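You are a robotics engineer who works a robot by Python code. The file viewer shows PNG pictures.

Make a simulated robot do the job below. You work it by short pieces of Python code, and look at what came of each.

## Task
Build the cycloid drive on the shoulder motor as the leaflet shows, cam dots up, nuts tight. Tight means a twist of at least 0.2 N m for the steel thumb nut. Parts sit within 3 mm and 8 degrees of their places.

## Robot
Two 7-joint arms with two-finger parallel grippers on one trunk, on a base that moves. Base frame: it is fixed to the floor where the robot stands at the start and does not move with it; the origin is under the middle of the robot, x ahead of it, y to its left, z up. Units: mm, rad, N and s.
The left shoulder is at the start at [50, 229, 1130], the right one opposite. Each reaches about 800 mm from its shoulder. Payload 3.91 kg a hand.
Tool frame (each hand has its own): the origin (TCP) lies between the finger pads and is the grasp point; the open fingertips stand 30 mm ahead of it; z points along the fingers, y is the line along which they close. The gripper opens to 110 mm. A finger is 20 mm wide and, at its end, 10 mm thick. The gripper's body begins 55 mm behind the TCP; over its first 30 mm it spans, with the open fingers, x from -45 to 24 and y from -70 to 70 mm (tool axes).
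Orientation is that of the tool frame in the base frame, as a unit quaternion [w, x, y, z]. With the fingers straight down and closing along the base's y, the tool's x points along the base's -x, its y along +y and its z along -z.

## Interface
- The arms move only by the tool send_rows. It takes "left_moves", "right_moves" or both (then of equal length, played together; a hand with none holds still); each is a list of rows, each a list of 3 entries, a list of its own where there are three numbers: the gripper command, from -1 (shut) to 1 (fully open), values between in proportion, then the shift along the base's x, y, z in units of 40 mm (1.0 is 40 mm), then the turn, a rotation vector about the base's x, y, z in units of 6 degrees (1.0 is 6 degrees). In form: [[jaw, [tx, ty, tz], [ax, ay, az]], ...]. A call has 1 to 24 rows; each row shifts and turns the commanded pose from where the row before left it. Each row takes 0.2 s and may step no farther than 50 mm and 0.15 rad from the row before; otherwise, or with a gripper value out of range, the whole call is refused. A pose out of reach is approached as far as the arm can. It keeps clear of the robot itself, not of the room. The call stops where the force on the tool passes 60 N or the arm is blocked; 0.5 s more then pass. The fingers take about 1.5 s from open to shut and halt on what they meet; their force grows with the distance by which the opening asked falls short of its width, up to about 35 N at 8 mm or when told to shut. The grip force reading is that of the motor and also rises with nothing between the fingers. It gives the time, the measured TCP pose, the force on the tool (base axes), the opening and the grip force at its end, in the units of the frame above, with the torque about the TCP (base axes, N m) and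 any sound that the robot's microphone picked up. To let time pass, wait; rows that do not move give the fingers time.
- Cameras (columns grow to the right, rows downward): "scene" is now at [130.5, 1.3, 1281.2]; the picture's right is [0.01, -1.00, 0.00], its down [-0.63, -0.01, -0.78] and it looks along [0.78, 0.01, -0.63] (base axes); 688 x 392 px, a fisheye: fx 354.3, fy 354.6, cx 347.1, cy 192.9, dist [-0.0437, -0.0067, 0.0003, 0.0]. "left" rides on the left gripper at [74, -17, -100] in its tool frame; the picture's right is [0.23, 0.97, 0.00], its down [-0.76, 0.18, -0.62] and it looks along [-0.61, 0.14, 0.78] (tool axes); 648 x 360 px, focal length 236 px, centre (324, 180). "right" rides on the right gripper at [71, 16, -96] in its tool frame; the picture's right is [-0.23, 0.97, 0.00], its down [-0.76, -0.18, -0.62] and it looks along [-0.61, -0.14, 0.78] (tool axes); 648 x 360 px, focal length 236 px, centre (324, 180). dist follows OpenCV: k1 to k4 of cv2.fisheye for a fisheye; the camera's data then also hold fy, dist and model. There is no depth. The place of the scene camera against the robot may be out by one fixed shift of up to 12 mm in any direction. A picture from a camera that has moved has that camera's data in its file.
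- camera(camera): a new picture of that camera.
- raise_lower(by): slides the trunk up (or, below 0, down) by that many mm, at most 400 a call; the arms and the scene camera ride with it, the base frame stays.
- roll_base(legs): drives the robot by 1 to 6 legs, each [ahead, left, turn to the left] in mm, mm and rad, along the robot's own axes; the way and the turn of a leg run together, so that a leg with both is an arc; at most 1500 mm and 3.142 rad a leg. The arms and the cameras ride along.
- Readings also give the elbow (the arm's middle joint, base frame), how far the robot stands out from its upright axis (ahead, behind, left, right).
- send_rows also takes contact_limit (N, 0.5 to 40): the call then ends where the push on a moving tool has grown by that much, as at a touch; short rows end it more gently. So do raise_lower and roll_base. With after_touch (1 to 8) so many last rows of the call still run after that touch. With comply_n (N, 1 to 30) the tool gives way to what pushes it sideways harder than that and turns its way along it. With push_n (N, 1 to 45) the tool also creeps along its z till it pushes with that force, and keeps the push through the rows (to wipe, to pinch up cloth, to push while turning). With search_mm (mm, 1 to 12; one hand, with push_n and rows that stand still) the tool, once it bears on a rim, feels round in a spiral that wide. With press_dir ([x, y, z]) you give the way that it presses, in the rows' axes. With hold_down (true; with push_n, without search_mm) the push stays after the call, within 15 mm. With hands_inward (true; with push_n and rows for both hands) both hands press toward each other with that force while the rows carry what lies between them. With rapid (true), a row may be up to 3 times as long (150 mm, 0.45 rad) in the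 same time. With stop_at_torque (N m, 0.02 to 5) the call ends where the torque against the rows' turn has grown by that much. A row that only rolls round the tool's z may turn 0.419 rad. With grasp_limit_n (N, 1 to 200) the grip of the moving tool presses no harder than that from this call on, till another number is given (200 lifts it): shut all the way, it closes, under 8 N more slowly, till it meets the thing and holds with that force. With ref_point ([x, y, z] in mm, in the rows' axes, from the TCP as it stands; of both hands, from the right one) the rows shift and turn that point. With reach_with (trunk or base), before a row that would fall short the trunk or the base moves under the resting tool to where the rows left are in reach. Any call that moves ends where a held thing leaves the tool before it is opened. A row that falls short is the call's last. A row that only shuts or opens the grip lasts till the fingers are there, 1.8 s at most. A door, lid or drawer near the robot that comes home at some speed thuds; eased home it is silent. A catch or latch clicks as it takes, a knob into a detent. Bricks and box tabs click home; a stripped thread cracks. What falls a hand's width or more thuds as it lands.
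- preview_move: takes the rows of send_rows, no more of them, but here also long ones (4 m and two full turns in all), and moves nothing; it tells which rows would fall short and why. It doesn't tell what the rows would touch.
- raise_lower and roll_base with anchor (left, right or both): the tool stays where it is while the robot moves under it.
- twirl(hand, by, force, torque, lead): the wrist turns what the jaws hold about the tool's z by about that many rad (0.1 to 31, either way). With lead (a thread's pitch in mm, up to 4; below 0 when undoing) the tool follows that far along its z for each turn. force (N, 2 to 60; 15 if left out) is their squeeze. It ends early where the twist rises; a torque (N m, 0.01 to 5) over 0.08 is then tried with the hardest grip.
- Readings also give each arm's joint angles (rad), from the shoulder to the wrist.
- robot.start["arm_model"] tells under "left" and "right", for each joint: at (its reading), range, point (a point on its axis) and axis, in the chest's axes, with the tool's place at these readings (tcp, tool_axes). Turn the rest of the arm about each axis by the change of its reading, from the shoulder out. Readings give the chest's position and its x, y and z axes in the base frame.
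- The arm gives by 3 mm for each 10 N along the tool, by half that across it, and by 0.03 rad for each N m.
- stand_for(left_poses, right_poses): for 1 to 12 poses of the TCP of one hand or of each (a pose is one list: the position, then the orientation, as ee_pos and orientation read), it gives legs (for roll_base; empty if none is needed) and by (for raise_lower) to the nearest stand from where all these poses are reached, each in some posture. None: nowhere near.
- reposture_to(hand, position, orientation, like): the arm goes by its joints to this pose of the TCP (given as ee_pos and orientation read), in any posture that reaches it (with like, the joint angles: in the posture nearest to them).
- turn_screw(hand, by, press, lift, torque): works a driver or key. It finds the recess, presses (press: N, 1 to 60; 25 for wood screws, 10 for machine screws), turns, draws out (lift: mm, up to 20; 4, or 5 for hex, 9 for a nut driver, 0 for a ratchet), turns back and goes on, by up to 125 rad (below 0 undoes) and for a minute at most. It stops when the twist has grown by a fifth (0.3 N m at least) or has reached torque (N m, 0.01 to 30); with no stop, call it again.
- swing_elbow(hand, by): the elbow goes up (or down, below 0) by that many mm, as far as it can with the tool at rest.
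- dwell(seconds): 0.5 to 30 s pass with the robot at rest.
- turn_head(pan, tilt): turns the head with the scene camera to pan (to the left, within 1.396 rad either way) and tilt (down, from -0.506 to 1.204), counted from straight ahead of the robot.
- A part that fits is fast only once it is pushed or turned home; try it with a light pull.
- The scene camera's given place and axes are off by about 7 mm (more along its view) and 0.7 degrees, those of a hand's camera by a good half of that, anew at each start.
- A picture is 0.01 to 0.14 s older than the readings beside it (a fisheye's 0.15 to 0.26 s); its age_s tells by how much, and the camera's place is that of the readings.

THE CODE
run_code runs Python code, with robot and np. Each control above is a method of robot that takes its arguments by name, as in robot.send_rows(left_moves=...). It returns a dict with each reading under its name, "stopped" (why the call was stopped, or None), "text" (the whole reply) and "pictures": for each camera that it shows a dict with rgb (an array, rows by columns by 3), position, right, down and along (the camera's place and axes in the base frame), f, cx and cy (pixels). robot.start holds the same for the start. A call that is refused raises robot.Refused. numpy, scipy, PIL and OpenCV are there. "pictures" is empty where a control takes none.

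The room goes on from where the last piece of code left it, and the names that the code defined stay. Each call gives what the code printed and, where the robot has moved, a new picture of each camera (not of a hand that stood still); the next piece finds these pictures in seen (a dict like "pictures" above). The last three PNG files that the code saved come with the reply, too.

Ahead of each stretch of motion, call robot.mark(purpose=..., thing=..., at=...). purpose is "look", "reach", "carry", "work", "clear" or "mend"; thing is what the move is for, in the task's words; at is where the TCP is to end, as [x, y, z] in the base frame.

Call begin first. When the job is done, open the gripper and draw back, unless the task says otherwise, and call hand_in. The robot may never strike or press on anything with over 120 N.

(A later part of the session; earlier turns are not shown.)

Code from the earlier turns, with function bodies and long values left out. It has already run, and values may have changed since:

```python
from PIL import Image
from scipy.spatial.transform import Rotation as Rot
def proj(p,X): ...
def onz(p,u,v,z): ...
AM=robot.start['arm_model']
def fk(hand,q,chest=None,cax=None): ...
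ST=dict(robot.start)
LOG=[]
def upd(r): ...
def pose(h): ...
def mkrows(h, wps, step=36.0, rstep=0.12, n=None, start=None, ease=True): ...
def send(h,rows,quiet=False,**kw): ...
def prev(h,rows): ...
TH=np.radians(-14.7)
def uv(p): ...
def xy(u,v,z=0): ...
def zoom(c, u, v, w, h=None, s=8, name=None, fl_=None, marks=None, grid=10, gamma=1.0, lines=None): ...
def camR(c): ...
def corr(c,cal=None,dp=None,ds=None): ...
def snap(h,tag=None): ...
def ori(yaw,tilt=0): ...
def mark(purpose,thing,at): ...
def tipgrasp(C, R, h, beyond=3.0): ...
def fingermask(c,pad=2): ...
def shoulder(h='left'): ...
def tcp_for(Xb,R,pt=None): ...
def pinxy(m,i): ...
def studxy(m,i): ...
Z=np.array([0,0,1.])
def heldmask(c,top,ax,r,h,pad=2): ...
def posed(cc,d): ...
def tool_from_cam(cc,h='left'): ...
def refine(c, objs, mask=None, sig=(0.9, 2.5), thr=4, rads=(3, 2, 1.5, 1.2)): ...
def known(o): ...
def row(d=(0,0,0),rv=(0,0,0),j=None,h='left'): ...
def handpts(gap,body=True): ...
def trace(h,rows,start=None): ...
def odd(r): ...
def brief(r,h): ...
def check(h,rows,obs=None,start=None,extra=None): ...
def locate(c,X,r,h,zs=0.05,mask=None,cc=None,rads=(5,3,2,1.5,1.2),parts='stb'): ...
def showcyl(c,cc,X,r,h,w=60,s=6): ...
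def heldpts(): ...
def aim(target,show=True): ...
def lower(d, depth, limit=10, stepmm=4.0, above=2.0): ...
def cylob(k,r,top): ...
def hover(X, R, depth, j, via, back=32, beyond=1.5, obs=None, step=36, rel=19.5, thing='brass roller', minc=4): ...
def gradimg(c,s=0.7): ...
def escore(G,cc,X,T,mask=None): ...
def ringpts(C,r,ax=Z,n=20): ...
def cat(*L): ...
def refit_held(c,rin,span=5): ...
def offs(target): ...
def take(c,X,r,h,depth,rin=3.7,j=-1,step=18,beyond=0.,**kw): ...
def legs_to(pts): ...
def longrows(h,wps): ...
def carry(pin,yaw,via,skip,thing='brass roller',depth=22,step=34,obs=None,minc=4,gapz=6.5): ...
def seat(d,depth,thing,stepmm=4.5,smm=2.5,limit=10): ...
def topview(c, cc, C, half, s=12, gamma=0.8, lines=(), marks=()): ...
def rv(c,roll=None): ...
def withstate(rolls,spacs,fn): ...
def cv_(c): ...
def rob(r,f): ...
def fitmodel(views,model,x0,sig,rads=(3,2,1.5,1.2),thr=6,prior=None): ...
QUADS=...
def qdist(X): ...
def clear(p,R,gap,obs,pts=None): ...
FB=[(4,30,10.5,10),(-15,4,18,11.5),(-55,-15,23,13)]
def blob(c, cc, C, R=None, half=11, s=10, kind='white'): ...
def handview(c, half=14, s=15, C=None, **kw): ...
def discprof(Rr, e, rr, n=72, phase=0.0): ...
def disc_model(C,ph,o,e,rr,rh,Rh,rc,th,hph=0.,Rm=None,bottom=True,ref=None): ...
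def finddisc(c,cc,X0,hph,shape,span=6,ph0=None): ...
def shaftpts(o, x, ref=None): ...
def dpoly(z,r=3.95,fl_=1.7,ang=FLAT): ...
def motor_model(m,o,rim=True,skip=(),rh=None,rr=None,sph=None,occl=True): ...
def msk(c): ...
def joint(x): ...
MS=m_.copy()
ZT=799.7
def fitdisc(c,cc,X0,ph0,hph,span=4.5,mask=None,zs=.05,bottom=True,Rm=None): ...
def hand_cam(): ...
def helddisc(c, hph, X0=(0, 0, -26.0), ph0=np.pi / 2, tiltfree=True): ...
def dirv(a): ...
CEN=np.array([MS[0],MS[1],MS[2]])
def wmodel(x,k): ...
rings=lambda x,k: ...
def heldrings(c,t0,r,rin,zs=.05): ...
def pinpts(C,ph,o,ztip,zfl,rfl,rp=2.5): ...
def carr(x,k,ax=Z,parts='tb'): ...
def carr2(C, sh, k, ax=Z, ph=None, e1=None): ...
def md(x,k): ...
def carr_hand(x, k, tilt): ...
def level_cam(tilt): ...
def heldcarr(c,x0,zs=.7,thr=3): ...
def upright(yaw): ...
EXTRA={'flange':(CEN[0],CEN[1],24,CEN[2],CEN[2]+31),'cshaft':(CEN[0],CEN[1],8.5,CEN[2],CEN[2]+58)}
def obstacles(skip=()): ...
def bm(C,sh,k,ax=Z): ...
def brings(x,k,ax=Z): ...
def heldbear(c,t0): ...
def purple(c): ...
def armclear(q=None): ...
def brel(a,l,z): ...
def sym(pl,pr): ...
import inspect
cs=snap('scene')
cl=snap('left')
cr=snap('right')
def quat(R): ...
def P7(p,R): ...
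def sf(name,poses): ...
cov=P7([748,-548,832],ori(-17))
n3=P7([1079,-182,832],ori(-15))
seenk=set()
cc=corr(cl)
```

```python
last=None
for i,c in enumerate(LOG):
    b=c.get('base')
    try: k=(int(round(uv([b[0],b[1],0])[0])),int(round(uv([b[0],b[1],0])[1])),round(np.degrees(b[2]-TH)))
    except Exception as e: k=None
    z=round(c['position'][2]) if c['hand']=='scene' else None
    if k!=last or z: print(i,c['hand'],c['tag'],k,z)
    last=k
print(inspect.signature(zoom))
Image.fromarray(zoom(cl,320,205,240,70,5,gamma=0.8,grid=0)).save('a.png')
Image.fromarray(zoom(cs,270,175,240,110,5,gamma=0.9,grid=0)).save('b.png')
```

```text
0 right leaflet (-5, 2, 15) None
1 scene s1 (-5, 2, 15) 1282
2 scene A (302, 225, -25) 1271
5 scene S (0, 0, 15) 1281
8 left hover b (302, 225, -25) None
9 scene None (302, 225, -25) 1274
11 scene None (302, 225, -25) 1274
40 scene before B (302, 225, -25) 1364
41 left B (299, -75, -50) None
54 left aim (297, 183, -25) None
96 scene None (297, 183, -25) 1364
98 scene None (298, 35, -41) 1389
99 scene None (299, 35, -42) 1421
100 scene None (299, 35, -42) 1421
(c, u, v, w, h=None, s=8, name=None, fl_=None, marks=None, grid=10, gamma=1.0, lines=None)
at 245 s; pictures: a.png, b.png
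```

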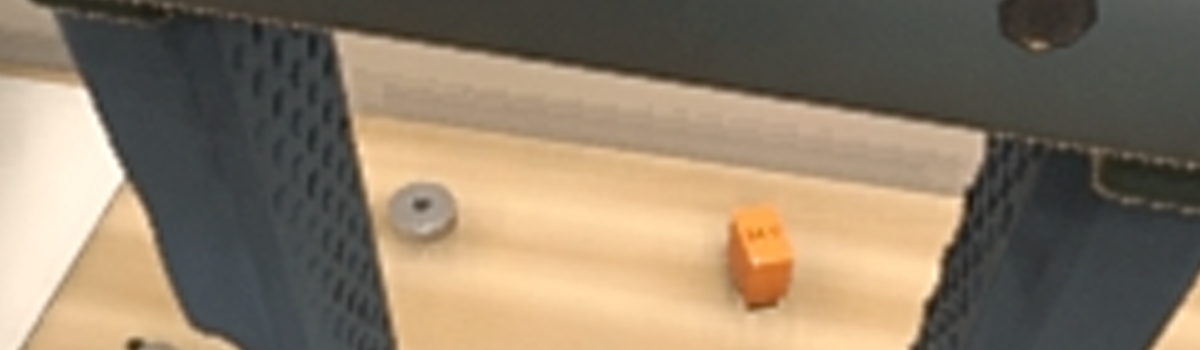

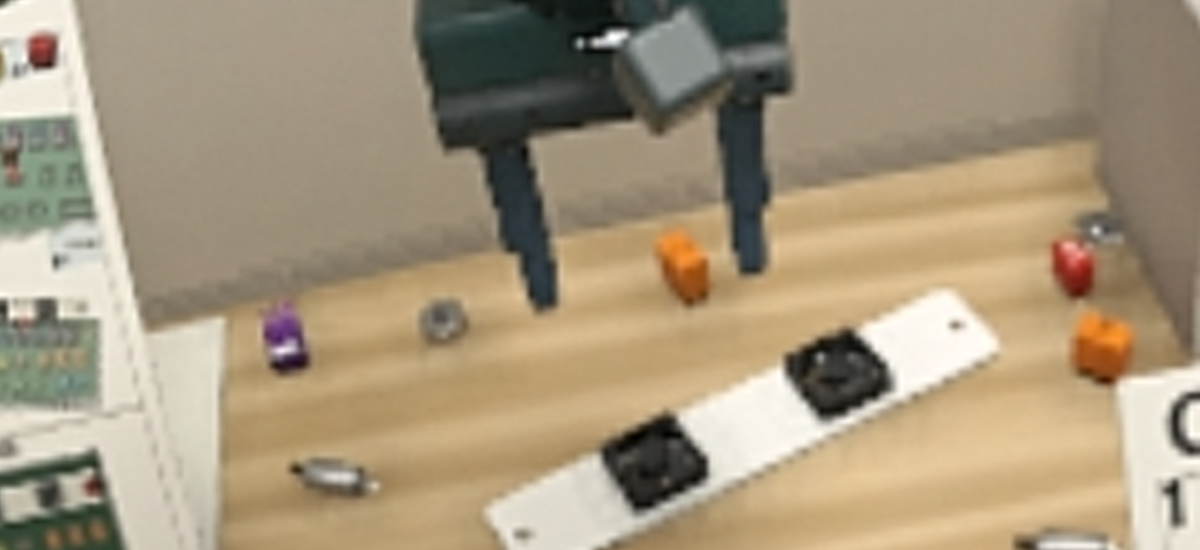

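```python
out=[]
for i,c in enumerate(LOG):
    b=c['base']
    if c['hand']=='scene': continue
    X=np.array([b[0],b[1],650.]); d=X-np.array(c['position'])
    if d@np.array(c['along'])>50:
        u_,v_=proj(c,X)[0]
        if -150<u_<800 and -120<v_<480: out.append((i,c['hand'],c['tag'],round(u_),round(v_)))
print(out)
ids=[o[0] for o in out][:6]
ims=[LOG[i]['rgb'] for i in ids]
while len(ims)%2: ims.append(np.zeros_like(ims[0]))
if ims: Image.fromarray(np.vstack([np.hstack(ims[i:i+2]) for i in range(0,len(ims),2)])).save('a.png')
Image.fromarray(np.vstack([np.hstack([LOG[5]['rgb'],LOG[98]['rgb']]),np.hstack([LOG[40]['rgb'],LOG[99]['rgb']])])).save('b.png')
```

```text
[(79, 'left', 'aim', 494, 169), (80, 'left', None, 499, 174)]
at 245 s; pictures: a.png, b.png
```

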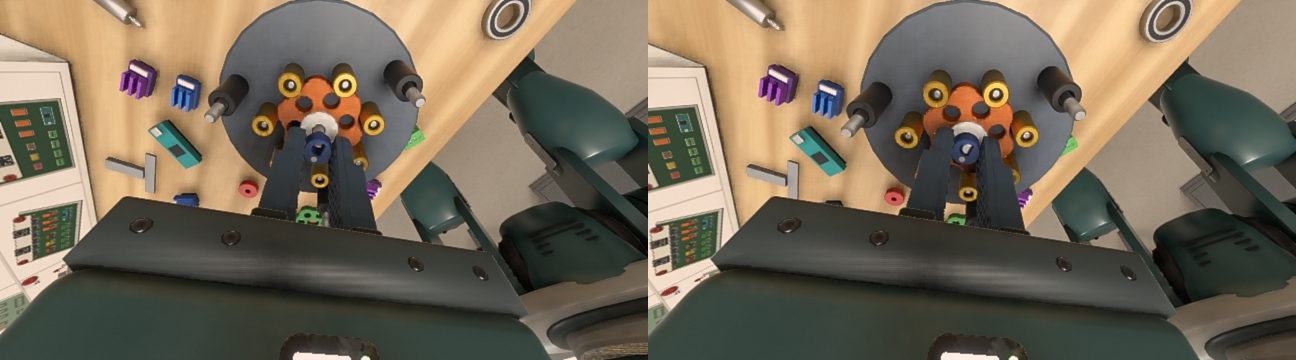

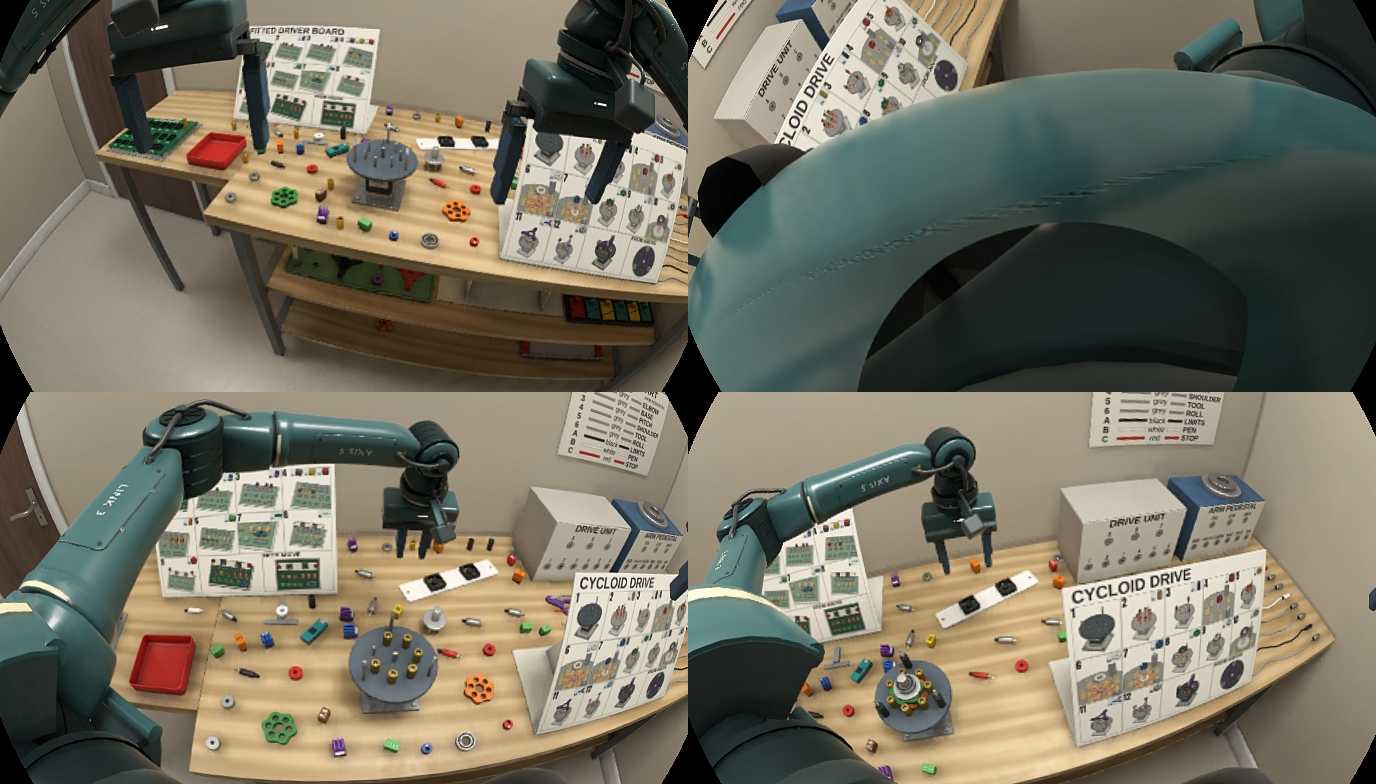

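```python
import time
def sf2(poses):
    r=robot.stand_for(left_poses=poses); x,y,h=ST['robot x, y, heading']; legs=r.get('legs')
    if legs is None: return None
    for a,l,t in legs:
        if abs(t)<1e-6: dx,dy=a,l
        else: dx=(a*np.sin(t)-l*(1-np.cos(t)))/t; dy=(a*(1-np.cos(t))+l*np.sin(t))/t
        x+=dx*np.cos(h)-dy*np.sin(h); y+=dx*np.sin(h)+dy*np.cos(h); h+=t
    q=uv([x,y,0]); return (int(round(q[0])),int(round(q[1])),round(np.degrees(h-TH)),r.get('by'))
t0=time.time()
for z in(1100,900):
    for u_ in(1060,1100,1120,1140):
        print(z,u_,[sf2([P7(xy(u_,v_,z),ori(-15))]) for v_ in(-100,30,160)],round(time.time()-t0))
        if time.time()-t0>100: break
```

```text
1100 1060 [(305, -71, -72, -100.0), (299, 35, -72, -100.0), (293, 141, -72, 0.0)] 1
1100 1100 [(305, -71, -72, -100.0), (299, 35, -72, -100.0), (293, 141, -72, 0.0)] 1
1100 1120 [None, None, None] 2
1100 1140 [None, None, None] 3
900 1060 [(305, -71, -72, -200.0), (299, 35, -72, -200.0), (299, 35, -57, -200.0)] 4
900 1100 [(305, -71, -72, -200.0), (299, 35, -72, -200.0), (299, 35, -72, -200.0)] 5
900 1120 [(311, -177, -72, -200.0), None, None] 6
900 1140 [None, None, None] 7
at 245 s; pictures: scene
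```

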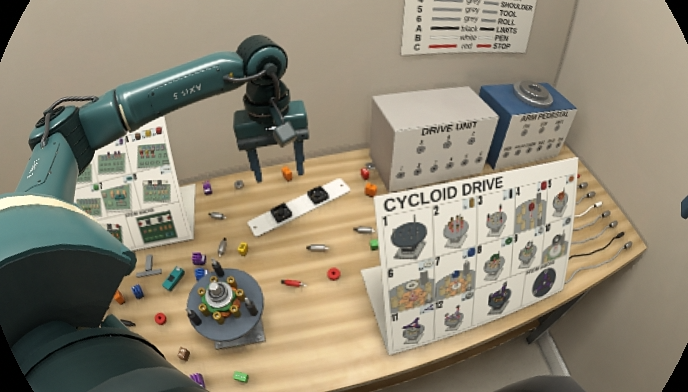

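```python
mark('mend','cover',pose('left')[0])
r=upd(robot.raise_lower(by=-116,anchor='left')); print(r['text'])
print(armclear(), uv(shoulder()), shoulder()[2])
```

```text
time_s: 246.3
left_ee_pos: [844.4, -229.2, 1041.5]
left_orientation: [0.0, 0.15, 0.989, -0.002]
left_wrist_force: [0.7, 0.1, 0.3]
left_torque: [0.02, 0.01, 0.0]
left_finger_gap: 62.1
left_grip_force: 0.1
left_joint angles: [1.232, 1.126, -1.253, 1.73, -1.71, 1.597, -1.878]
left_elbow: [818.6, 72.5, 1222.8]
right_ee_pos: [322.5, -508.9, 1251.8]
right_orientation: [0.135, 0.491, 0.852, -0.126]
right_wrist_force: [-0.8, 0.1, 0.8]
right_torque: [0.0, 0.0, -0.02]
right_finger_gap: 34.4
right_grip_force: 0.1
right_joint angles: [1.874, 0.991, -1.332, 2.143, -1.534, 1.845, -1.955]
right_elbow: [24.3, -494.3, 1327.0]
the trunk leant on something, up to 19 N
trunk travel left (down, up): [-488.0, 15.0]
robot x, y, heading: [298.1, -42.2, -0.985]
stands out: [511.0, 295.0, 566.0, 542.0]
chest position: [297.1, -43.9, 1268.0]
chest axes: [[0.5533, -0.833, 0.0002], [0.833, 0.5533, 0.0002], [-0.0003, 0.0001, 1.0]]
head pan, tilt: [0.449, 0.801]
stops so far: 3
stopped: the arm was blocked (no touch is felt); the commanded pose is now the measured one
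{'upper': (303, 'leaflet2'), 'fore': (205, 'leaflet'), 'elbow': (293, 'leaflet2'), 'wrist': (184, 'leaflet')} [488.2  170.63] 1268.0558
at 246 s; pictures: scene, right
```

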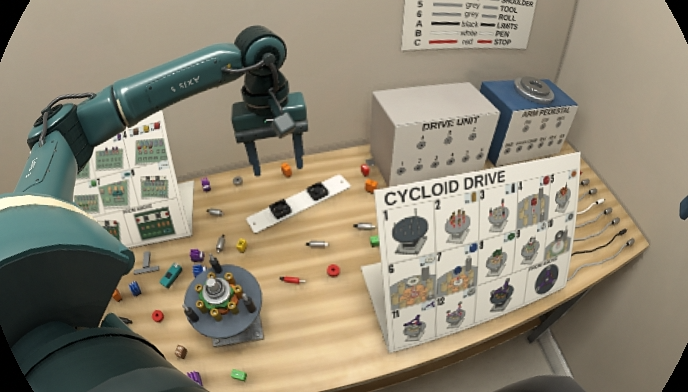

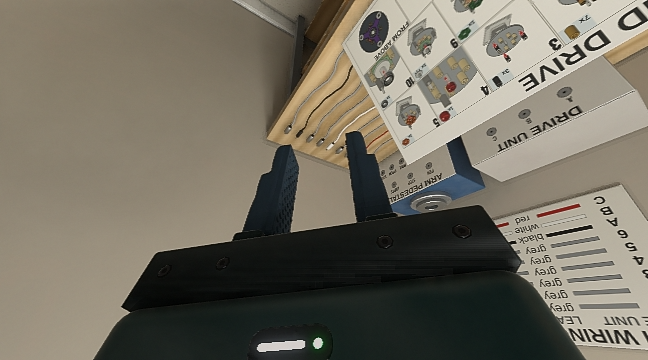

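```python
mark('mend','cover',pose('left')[0])
r=upd(robot.roll_base(legs=legs_to([(213,5,-41.7)]),anchor='left')); print(r['text'])
b=ST['robot x, y, heading']; print(uv([b[0],b[1],0]),np.degrees(b[2]-TH),armclear(), uv(shoulder()), shoulder()[2])
```

```text
time_s: 248.9
left_ee_pos: [843.9, -229.1, 1039.3]
left_orientation: [0.0, 0.15, 0.989, -0.002]
left_wrist_force: [0.0, -0.5, -0.6]
left_torque: [0.01, 0.0, 0.0]
left_finger_gap: 62.1
left_grip_force: 0.0
left_joint angles: [1.262, 1.08, -1.239, 1.379, -1.721, 1.593, -2.185]
left_elbow: [733.1, 48.0, 1226.9]
right_ee_pos: [233.1, -515.8, 1250.9]
right_orientation: [0.135, 0.49, 0.852, -0.126]
right_wrist_force: [0.1, 0.2, 0.3]
right_torque: [-0.04, 0.0, 0.02]
right_finger_gap: 34.4
right_grip_force: 0.0
right_joint angles: [1.874, 0.993, -1.332, 2.143, -1.534, 1.845, -1.955]
right_elbow: [-67.0, -503.6, 1328.9]
the trunk leant on something, up to 6 N
trunk travel left (down, up): [-488.0, 15.0]
robot x, y, heading: [207.5, -49.6, -0.986]
stands out: [556.0, 295.0, 557.0, 541.0]
chest position: [206.6, -51.4, 1268.5]
chest axes: [[0.5533, -0.833, -0.0002], [0.833, 0.5533, -0.0004], [0.0004, 0.0, 1.0]]
head pan, tilt: [0.449, 0.801]
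stops so far: 3
[213.29   4.68] -41.79363859989917 {'upper': (335, 'leaflet'), 'fore': (204, 'leaflet'), 'elbow': (327, 'leaflet'), 'wrist': (182, 'leaflet')} [402.57 140.41] 1268.3984
at 249 s; pictures: scene, right
```

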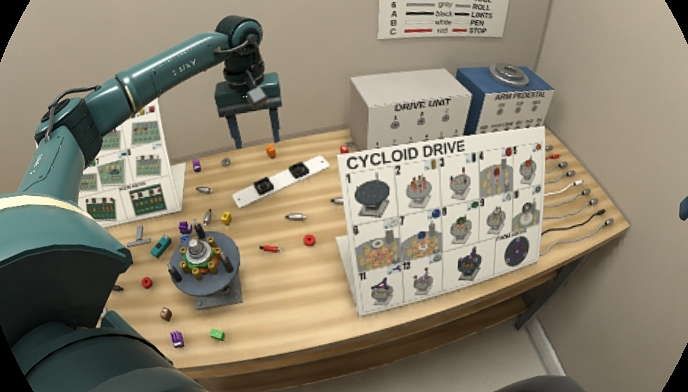

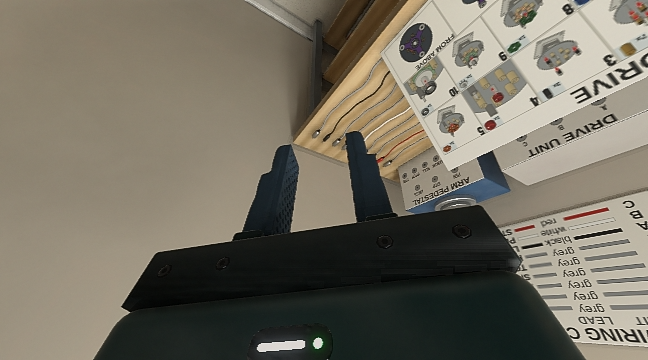

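```python
r=upd(robot.raise_lower(by=-103,anchor='left')); print(r['text'])
print(armclear(), uv(shoulder()), shoulder()[2])
```

```text
time_s: 251.0
left_ee_pos: [843.8, -228.3, 1041.0]
left_orientation: [0.0, 0.15, 0.989, -0.002]
left_wrist_force: [0.5, 0.4, 0.6]
left_torque: [0.04, 0.02, -0.01]
left_finger_gap: 62.1
left_grip_force: 0.1
left_joint angles: [1.457, 1.063, -1.183, 1.363, -1.686, 1.834, -2.185]
left_elbow: [734.8, 40.5, 1153.6]
right_ee_pos: [232.1, -515.4, 1148.6]
right_orientation: [0.136, 0.491, 0.851, -0.128]
right_wrist_force: [-0.7, -0.2, 0.1]
right_torque: [0.01, 0.0, 0.01]
right_finger_gap: 34.4
right_grip_force: 0.1
right_joint angles: [1.876, 0.991, -1.332, 2.143, -1.532, 1.847, -1.955]
right_elbow: [-65.5, -501.8, 1226.8]
trunk travel left (down, up): [-385.0, 118.0]
robot x, y, heading: [207.3, -49.6, -0.986]
stands out: [556.0, 295.0, 555.0, 541.0]
chest position: [207.2, -51.0, 1164.9]
chest axes: [[0.5533, -0.833, 0.0], [0.833, 0.5533, 0.0], [0.0, 0.0, 1.0]]
head pan, tilt: [0.449, 0.801]
stops so far: 3
{'upper': (301, 'leaflet'), 'fore': (203, 'leaflet'), 'elbow': (295, 'leaflet'), 'wrist': (182, 'leaflet')} [403.05 140.95] 1164.9
at 251 s; pictures: scene, right
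```

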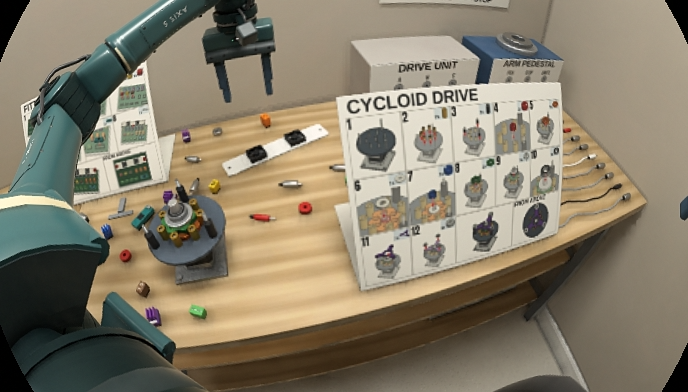

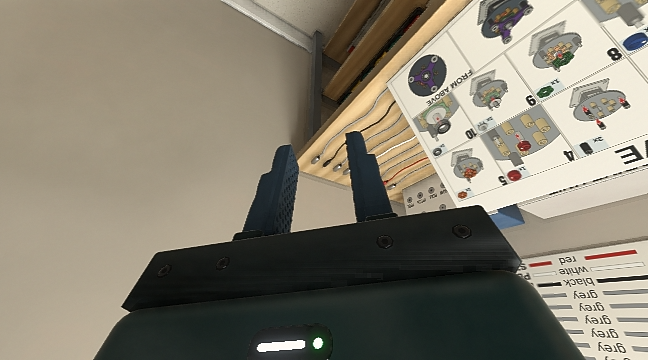

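```python
print('cover',sf2([cov]),'nut3',sf2([n3]),'both',sf2([cov,n3]))
plc=P7([CEN[0],CEN[1],955],ori(45)); s3=studxy(MS,2)
print(CEN,[np.round(studxy(MS,i),1) for i in range(3)])
print('all',sf2([cov,n3,plc]),'cov+plc',sf2([cov,plc]))
for z in(1000,):
    for u_ in(1060,1090,1110,1130):
        print(z,u_,[sf2([P7(xy(u_,v_,z),ori(-15))]) for v_ in(-200,-100,-30,30,160)])
```

```text
cover (281, -257, -42, 0.0) nut3 (319, 11, -57, -100.0) both (319, 11, -72, -100.0)
[726.95 -49.55 890.94] [array([784. , -64.6, 890.9]), array([711.4,   7.4, 890.9]), array([685.4, -91.4, 890.9])]
all (319, 11, -72, -200.0) cov+plc (281, -257, -42, 0.0)
1000 1060 [(319, 11, -72, 0.0), (319, 11, -72, 0.0), (319, 11, -72, 0.0), (319, 11, -72, 0.0), (319, 11, -57, 0.0)]
1000 1090 [(319, 11, -102, 0.0), (319, 11, -72, 0.0), (319, 11, -72, 0.0), (319, 11, -72, 0.0), (319, 11, -57, 0.0)]
1000 1110 [None, (319, 11, -72, 0.0), (319, 11, -72, 0.0), (319, 11, -72, 0.0), (319, 11, -57, 0.0)]
1000 1130 [None, None, None, (319, 11, -72, 0.0), None]
at 251 s; pictures: scene
```

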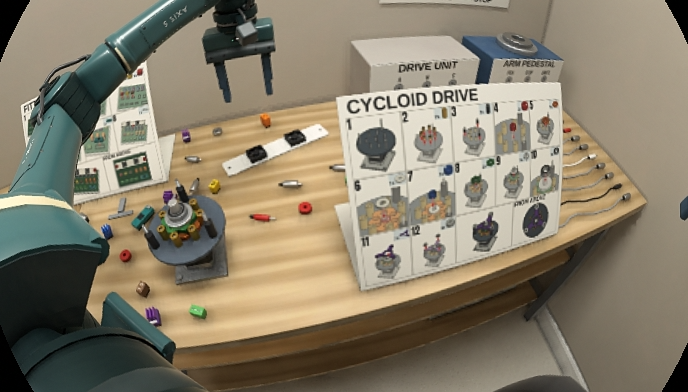

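```python
mark('reach','cover',[748,-548,832])
r=upd(robot.roll_base(legs=legs_to([(300,-97,-56)]),anchor='left')); print(r['text'])
b=ST['robot x, y, heading']; print(uv([b[0],b[1],0]),np.degrees(b[2]-TH),armclear(), uv(shoulder()), shoulder()[2]); STAND=5
```

```text
time_s: 254.5
left_ee_pos: [844.0, -229.1, 1040.8]
left_orientation: [0.001, 0.15, 0.989, -0.003]
left_wrist_force: [-0.1, -0.4, 0.3]
left_torque: [0.0, 0.01, 0.01]
left_finger_gap: 62.1
left_grip_force: 0.1
left_joint angles: [1.365, 1.979, -1.22, 2.005, -1.428, 1.674, -2.164]
left_elbow: [736.6, 52.1, 1196.5]
right_ee_pos: [177.5, -628.2, 1148.3]
right_orientation: [0.118, 0.591, 0.785, -0.142]
right_wrist_force: [-0.1, 1.0, 1.0]
right_torque: [0.02, 0.01, -0.01]
right_finger_gap: 34.4
right_grip_force: 0.1
right_joint angles: [1.874, 0.993, -1.332, 2.145, -1.534, 1.845, -1.955]
right_elbow: [-109.8, -542.8, 1226.0]
trunk travel left (down, up): [-386.0, 117.0]
robot x, y, heading: [262.8, -173.3, -1.232]
stands out: [424.0, 295.0, 583.0, 542.0]
chest position: [266.6, -170.8, 1165.8]
chest axes: [[0.3335, -0.9427, -0.0002], [0.9427, 0.3335, 0.0], [0.0001, -0.0002, 1.0]]
head pan, tilt: [0.449, 0.801]
stops so far: 3
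[ 298.17 -100.94] -55.888400360117416 {'upper': (204, 'leaflet'), 'fore': (206, 'leaflet'), 'elbow': (322, 'leaflet'), 'wrist': (183, 'leaflet')} [518.74 -10.27] 1165.79
at 255 s; pictures: scene, right
```

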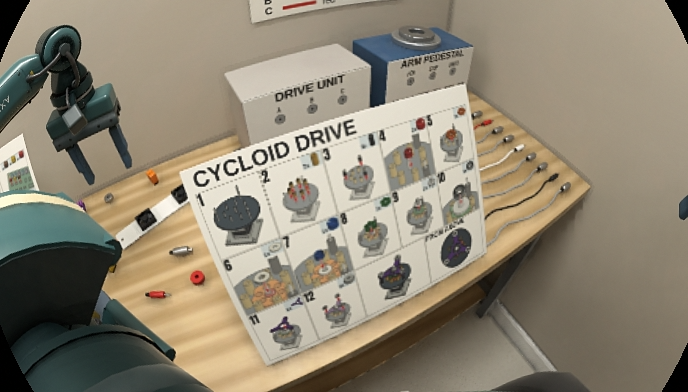

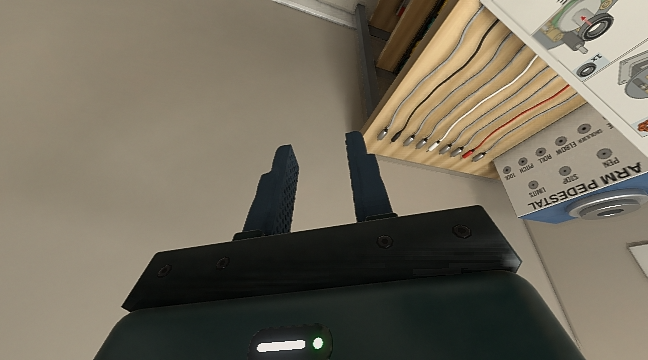

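```python
from scipy.optimize import least_squares
def ik(p,R,ez=None,q0=None):
    q0=np.array(ST['left_joint angles'] if q0 is None else q0); ch=np.array(ST['chest position'])
    def res(q):
        t,Rt,pts,ax=fk('left',q,ch,ST['chest axes'])
        e=[*(t-p),*(200*Rot.from_matrix(Rt@R.T).as_rotvec())]
        return np.r_[e,(pts[3][2]-ez) if ez is not None else 0,0.05*(q-q0)]
    return least_squares(res,q0).x
t,Rt,pts,ax=fk('left',ST['left_joint angles'],np.array(ST['chest position']),ST['chest axes']); print(t,pts[3],ST['left_elbow'])
for z in(960,900,832):
    for dz in(-30,0,40,80):
        p=np.array([748,-548,z]); ez=(1166+z+190)/2+dz; q=ik(p,ori(-17),ez); print(z,round(ez),q.round(2),armclear(q))
print(AM['left']['range'])
```

```text
[ 845.25 -228.91 1040.3 ] [ 740.31   52.14 1194.21] [736.6, 52.1, 1196.5]
960 1128 [ 1.36  0.92 -1.3   1.48 -1.71  1.65 -1.67] {'upper': (62, 'leaflet'), 'fore': (81, 'leaflet'), 'elbow': (73, 'leaflet'), 'wrist': (89, 'leaflet')}
960 1158 [ 1.53  0.94 -1.56  1.48 -1.59  1.55 -1.66] {'upper': (78, 'leaflet'), 'fore': (97, 'leaflet'), 'elbow': (91, 'leaflet'), 'wrist': (89, 'leaflet')}
960 1198 [ 1.76  0.91 -1.9   1.48 -1.44  1.4  -1.67] {'upper': (98, 'leaflet'), 'fore': (113, 'leaflet'), 'elbow': (115, 'leaflet'), 'wrist': (89, 'leaflet')}
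960 1238 [ 1.96  0.84 -2.23  1.48 -1.27  1.25 -1.7 ] {'upper': (116, 'leaflet'), 'fore': (114, 'leaflet'), 'elbow': (139, 'leaflet'), 'wrist': (89, 'leaflet')}
900 1098 [ 1.21  0.9  -1.27  1.45 -1.79  1.56 -1.69] {'upper': (49, 'leaflet'), 'fore': (62, 'leaflet'), 'elbow': (63, 'leaflet'), 'wrist': (62, 'leaflet')}
900 1128 [ 1.38  0.92 -1.53  1.45 -1.67  1.45 -1.67] {'upper': (62, 'leaflet'), 'fore': (74, 'leaflet'), 'elbow': (76, 'leaflet'), 'wrist': (62, 'leaflet')}
900 1168 [ 1.61  0.9  -1.87  1.45 -1.51  1.3  -1.67] {'upper': (79, 'leaflet'), 'fore': (85, 'boxt'), 'elbow': (94, 'leaflet'), 'wrist': (62, 'leaflet')}
900 1208 [ 1.82  0.83 -2.21  1.45 -1.34  1.15 -1.69] {'upper': (96, 'leaflet'), 'fore': (85, 'boxt'), 'elbow': (115, 'leaflet'), 'wrist': (62, 'leaflet')}
832 1064 [ 1.06  0.85 -1.23  1.37 -1.89  1.45 -1.73] {'upper': (34, 'leaflet'), 'fore': (49, 'leaflet'), 'elbow': (55, 'leaflet'), 'wrist': (22, 'boxf')}
832 1094 [ 1.22  0.87 -1.49  1.37 -1.75  1.34 -1.7 ] {'upper': (41, 'leaflet'), 'fore': (51, 'boxt'), 'elbow': (60, 'leaflet'), 'wrist': (22, 'boxf')}
832 1134 [ 1.45  0.86 -1.85  1.37 -1.58  1.19 -1.68] {'upper': (54, 'leaflet'), 'fore': (51, 'boxt'), 'elbow': (70, 'leaflet'), 'wrist': (22, 'boxf')}
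832 1174 [ 1.66  0.79 -2.21  1.37 -1.37  1.03 -1.7 ] {'upper': (69, 'leaflet'), 'fore': (51, 'boxt'), 'elbow': (86, 'leaflet'), 'wrist': (22, 'boxf')}
[[-1.15192, 2.96706], [-0.40143, 2.56563], [-2.56563, 2.56563], [0.03491, 2.51327], [-2.86234, 2.86234], [-2.00713, 2.00713], [-3.00197, 3.00197]]
at 255 s; pictures: none, as the robot has not moved
```

```python
print(FB)
R=ori(-17); g=np.array([758,-551,832.])+R[:,0]*10
rows=mkrows('left',[(xy(866,-200,1015),R,None),(xy(864,-310,950),R,None),(g+Z*48,R,None)],step=36)
print(check('left',rows),prev('left',rows[:24]),clear(g,R,62,obstacles()))
```

```text
[(4, 30, 10.5, 10), (-15, 4, 18, 11.5), (-55, -15, 23, 13)]
rows 13 min clearance (34.3, 'leaflet') at row 10.0 wrist dist 360 486
34.3 every row is in reach (40.1, 'boxf')
at 255 s; pictures: scene
```

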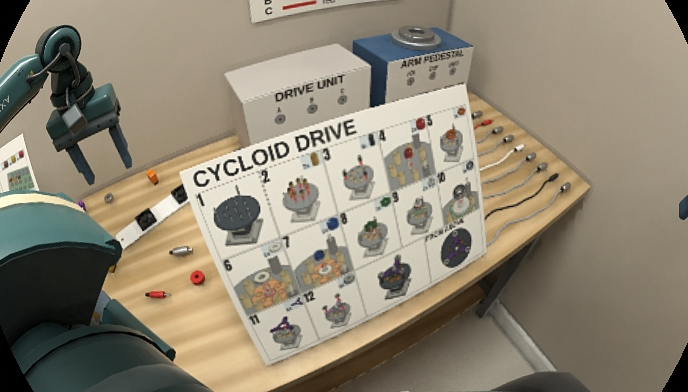

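```python
mark('reach','cover',g); r=send('left',rows); print(armclear(),ST['left_elbow'],ST['chest position'])
c=snap('left','hover'); cc=corr(c); u_,v_=proj(cc,[758,-551,805])[0]; print(u_,v_)
Image.fromarray(zoom(c,u_,v_,220,180,5,gamma=0.8,grid=0)).save('a.png')
```

```text
t=257.6 pos=[ 749.1 -547.7  880.3] ypr=[-17.25  -0.11   0.02] gap=62.1 grip=0.0 F=[0.1, 0.1, 0.2] T=[-0.01, -0.01, 0.02] elbow=[783.7, -248.0, 1093.8] j7=-1.698 ['stops so far: 3']
{'upper': (48, 'leaflet'), 'fore': (59, 'leaflet'), 'elbow': (63, 'leaflet'), 'wrist': (48, 'boxf')} [783.7, -248.0, 1093.8] [265.7, -169.9, 1163.7]
316.1759888392646 128.12204826857442
at 258 s; pictures: scene, left, a.png
```

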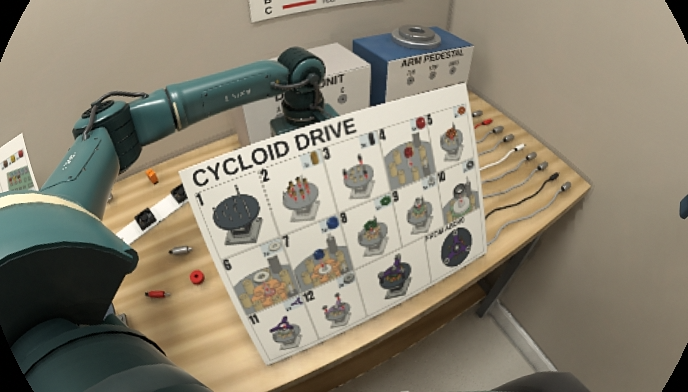

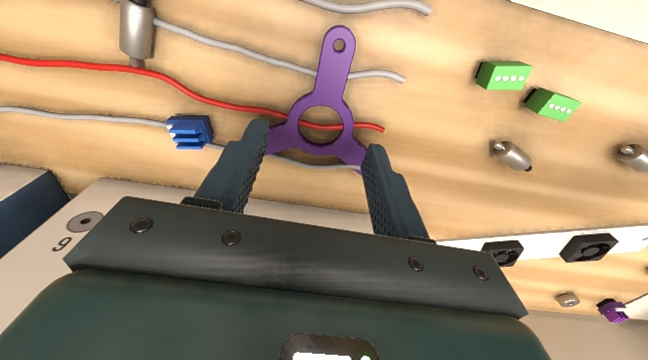

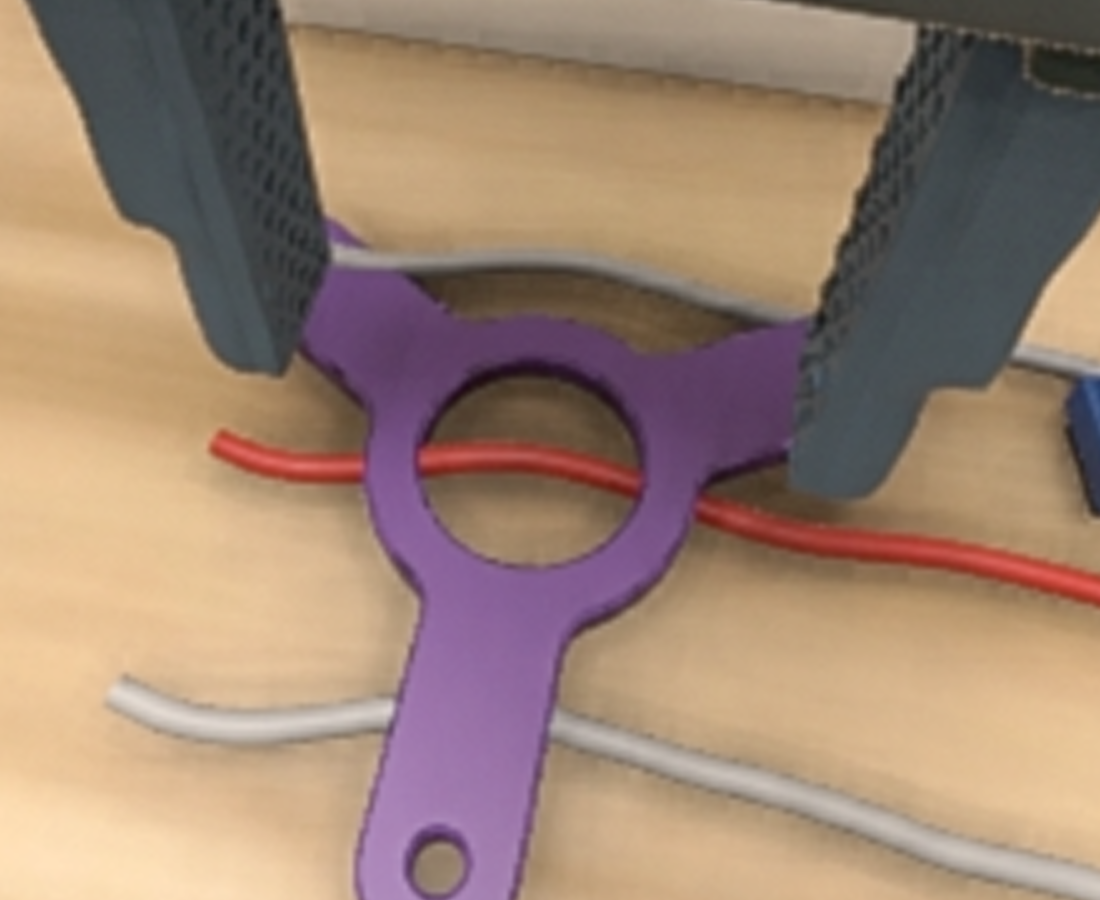

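```python
chov=c
def cover_model(x,cc,R_=None,parts='bha'):
    # x: cx,cy,ztop,theta(deg),rbore,rhub,rhole,w_root,w_end
    C=np.array(x[:3]); th=np.radians(x[3]); L=[]
    L.append(ringpts(C,x[4],n=36))
    X=[];T=[]
    for k in range(3):
        a0=th+k*2*np.pi/3; e=np.array([np.cos(a0),np.sin(a0),0]); n_=np.array([-e[1],e[0],0])
        for a in a0+np.radians(np.linspace(36,84,8)): X.append(C+x[5]*np.array([np.cos(a),np.sin(a),0])); T.append([-np.sin(a),np.cos(a),0])
        L.append(ringpts(C+59*e,x[6],n=14))
        for sg in(1,-1):
            for s_ in np.linspace(28,56,8):
                w=x[7]+(x[8]-x[7])*(s_-24)/35; X.append(C+s_*e+sg*w*n_); T.append(sg*e)
        for a in a0+np.radians(np.linspace(-80,80,9)): X.append(C+59*e+x[8]*np.array([np.cos(a),np.sin(a),0])); T.append([-np.sin(a),np.cos(a),0])
    return cat(*L,(np.array(X),np.array(T,float)))
x0=[758,-551,805,163,17.8,25,3.5,11,8.5]
Image.fromarray(topview(c,cc,np.array([758,-551,805.]),78,s=7,marks=cover_model(x0,cc)[0])).save('a.png')
```

```text
at 258 s; pictures: a.png
```

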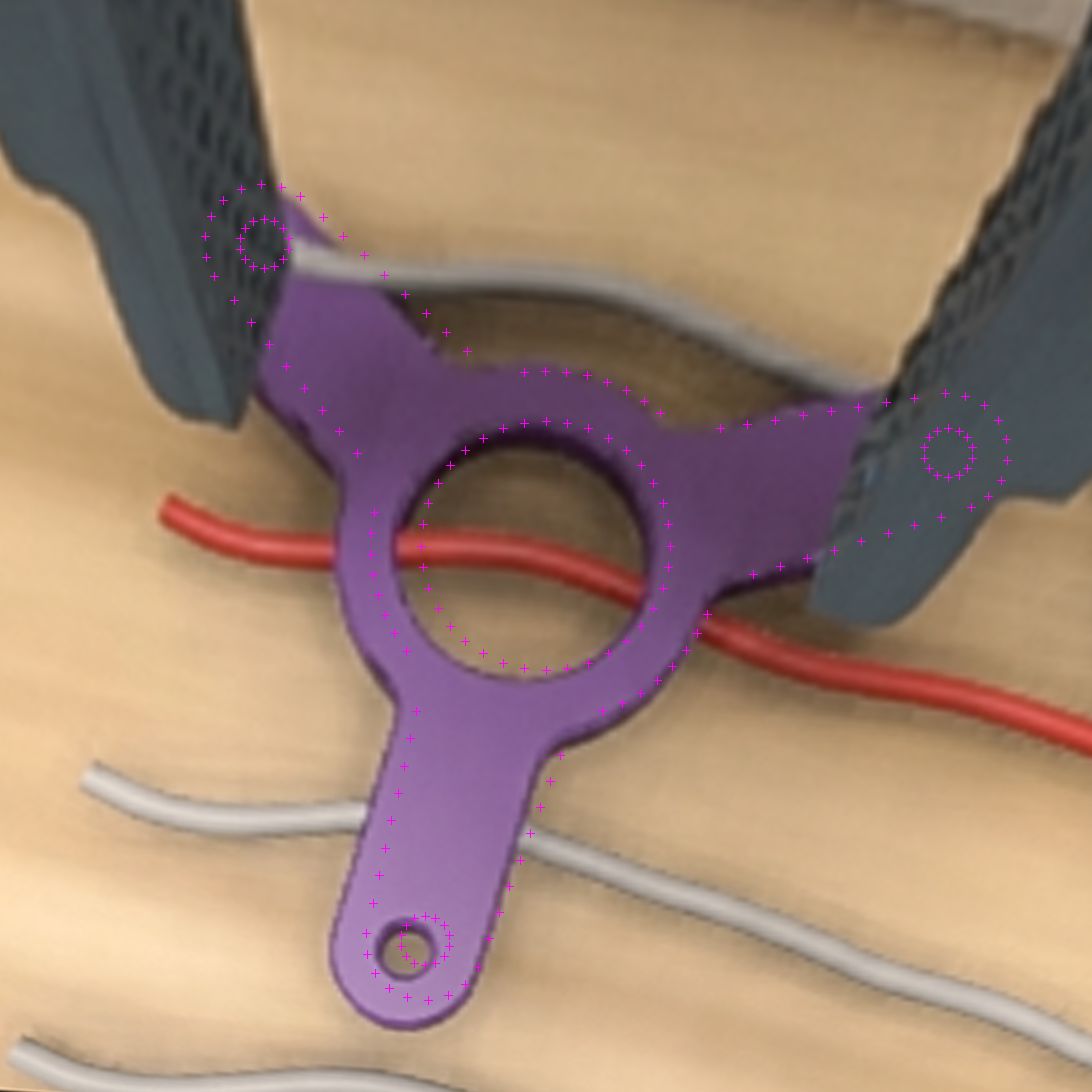

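```python
def cover3(x,cc,TH_=5.):
    # x: cx,cy,ztop,theta,tx,ty(deg),rbore,rhub,rhole,w_root,w_end ; top-face outline, silhouette sides use the lower edge
    X,T=cover_model([0,0,0,x[3],*x[6:11]],cc); Rm=Rot.from_rotvec(np.radians([x[4],x[5],0])).as_matrix()
    return X@Rm.T+np.array(x[:3]),T@Rm.T
def purple(c):
    a=c['rgb'].astype(float); return (a[...,2]-a[...,1])/(a.sum(2)+30)
pm=purple(c); 
Image.fromarray(np.clip(pm[10:200,220:420]*1500+80,0,255).astype(np.uint8)).resize((1000,950),Image.BICUBIC).save('b.png')
x0=[757,-548.3,805,163,0,0,18,26,4.2,11,11]
x,sd,q=fitmodel([(c,cc,fingermask(c,2))],cover3,x0,[5,5,.01,3,.01,.01,1,2,1,2,2],rads=(3,2,1.5,1.2)); print(x.round(2),sd.round(2),q)
xf=x.copy()
x,sd,q=fitmodel([(c,cc,fingermask(c,2))],cover3,x,[5,5,5,3,5,5,1,2,1,2,2],rads=(2,1.5,1.2)); print(x.round(2),sd.round(2),q)
Image.fromarray(topview(c,cc,np.array([758,-551,805.]),78,s=7,marks=cover3(xf,cc)[0])).save('a.png')
ccl=corr(cl); u_,v_=proj(ccl,[758,-551,805])[0]
Image.fromarray(zoom(cl,60,35,120,70,9,gamma=0.8,grid=0,marks=proj(ccl,cover3(xf,ccl)[0]))).save('c.png')
```

```text
[ 756.83 -547.8   805.    163.5    -0.      0.     18.02   27.38    4.48   11.06   11.23] [0.04 0.05 0.01 0.06 0.01 0.01 0.06 0.07 0.05 0.09 0.06] (112, 0.2)
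[ 756.42 -547.88  806.23  163.43   -0.68    1.05   17.91   27.23    4.4    11.08   11.1 ] [0.14 0.05 0.38 0.07 0.38 0.36 0.06 0.09 0.06 0.09 0.08] (109, 0.14)
at 258 s; pictures: b.png, a.png, c.png
```

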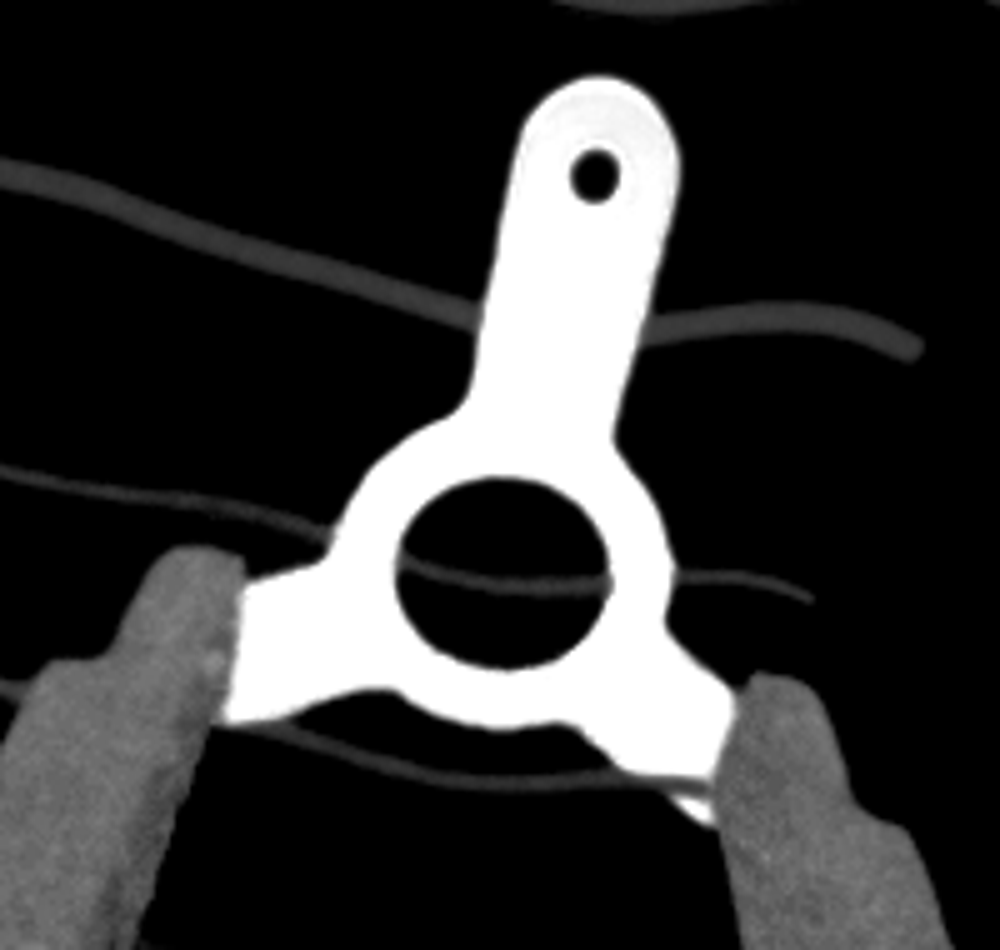

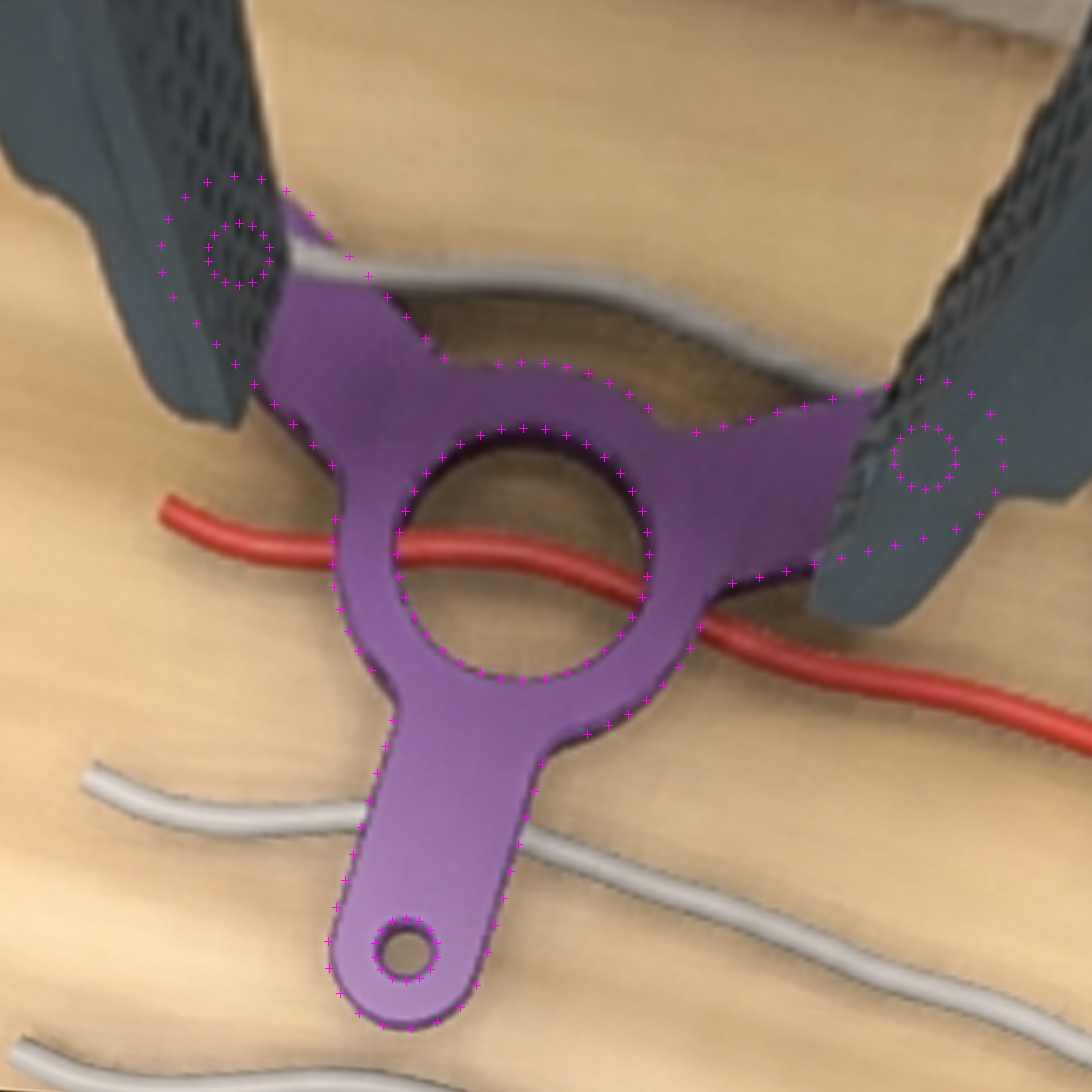

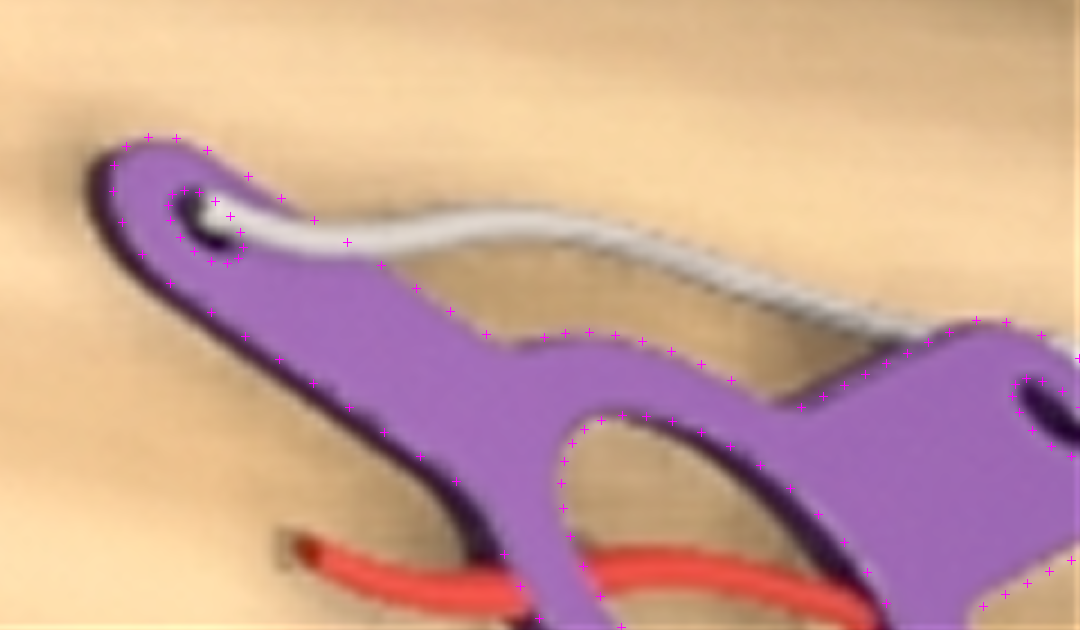

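```python
COV=x.copy(); Cc=np.array([756.6,-547.85,805.6]); thc=163.45
p,Rt=tool_from_cam(cc); p0,R0_=pose('left'); Rg=ori(thc-180)
g=np.array([Cc[0],Cc[1],831.6])+Rg[:,0]*8.0
dR=Rg@Rt.T; print(p,p0,np.degrees(Rot.from_matrix(dR).as_rotvec()),g-p)
tgt=p0+(g-p)
rows=mkrows('left',[(np.array([tgt[0],tgt[1],tgt[2]+22]),dR@R0_,None),(tgt,None,None)],step=14)+[row(),row(j=-1)]
print(check('left',rows[:-1]))
mark('reach','cover',g); r=send('left',rows,contact_limit=6); print(armclear())
c=snap('left','held'); chel=c
Image.fromarray(zoom(c,316,110,300,220,4,gamma=0.8,grid=0)).save('a.png')
```

```text
[ 748.34 -548.35  880.49] [ 749.1 -547.7  880.3] [ 0.09 -0.02  0.75] [  0.59   2.78 -48.89]
rows 6 min clearance (39.6, 'boxf') at row 0.0 wrist dist 487 497
39.6
t=260.9 pos=[ 749.8 -545.1  831.3] ypr=[-16.21   0.     0.  ] gap=53.2 grip=35.5 F=[0.2, 0.1, -1.0] T=[0.0, -0.04, 0.02] elbow=[774.6, -251.5, 1075.9] j7=-1.702 ['stops so far: 3']
{'upper': (40, 'leaflet'), 'fore': (50, 'boxt'), 'elbow': (59, 'leaflet'), 'wrist': (21, 'boxt')}
at 261 s; pictures: scene, left, a.png
```

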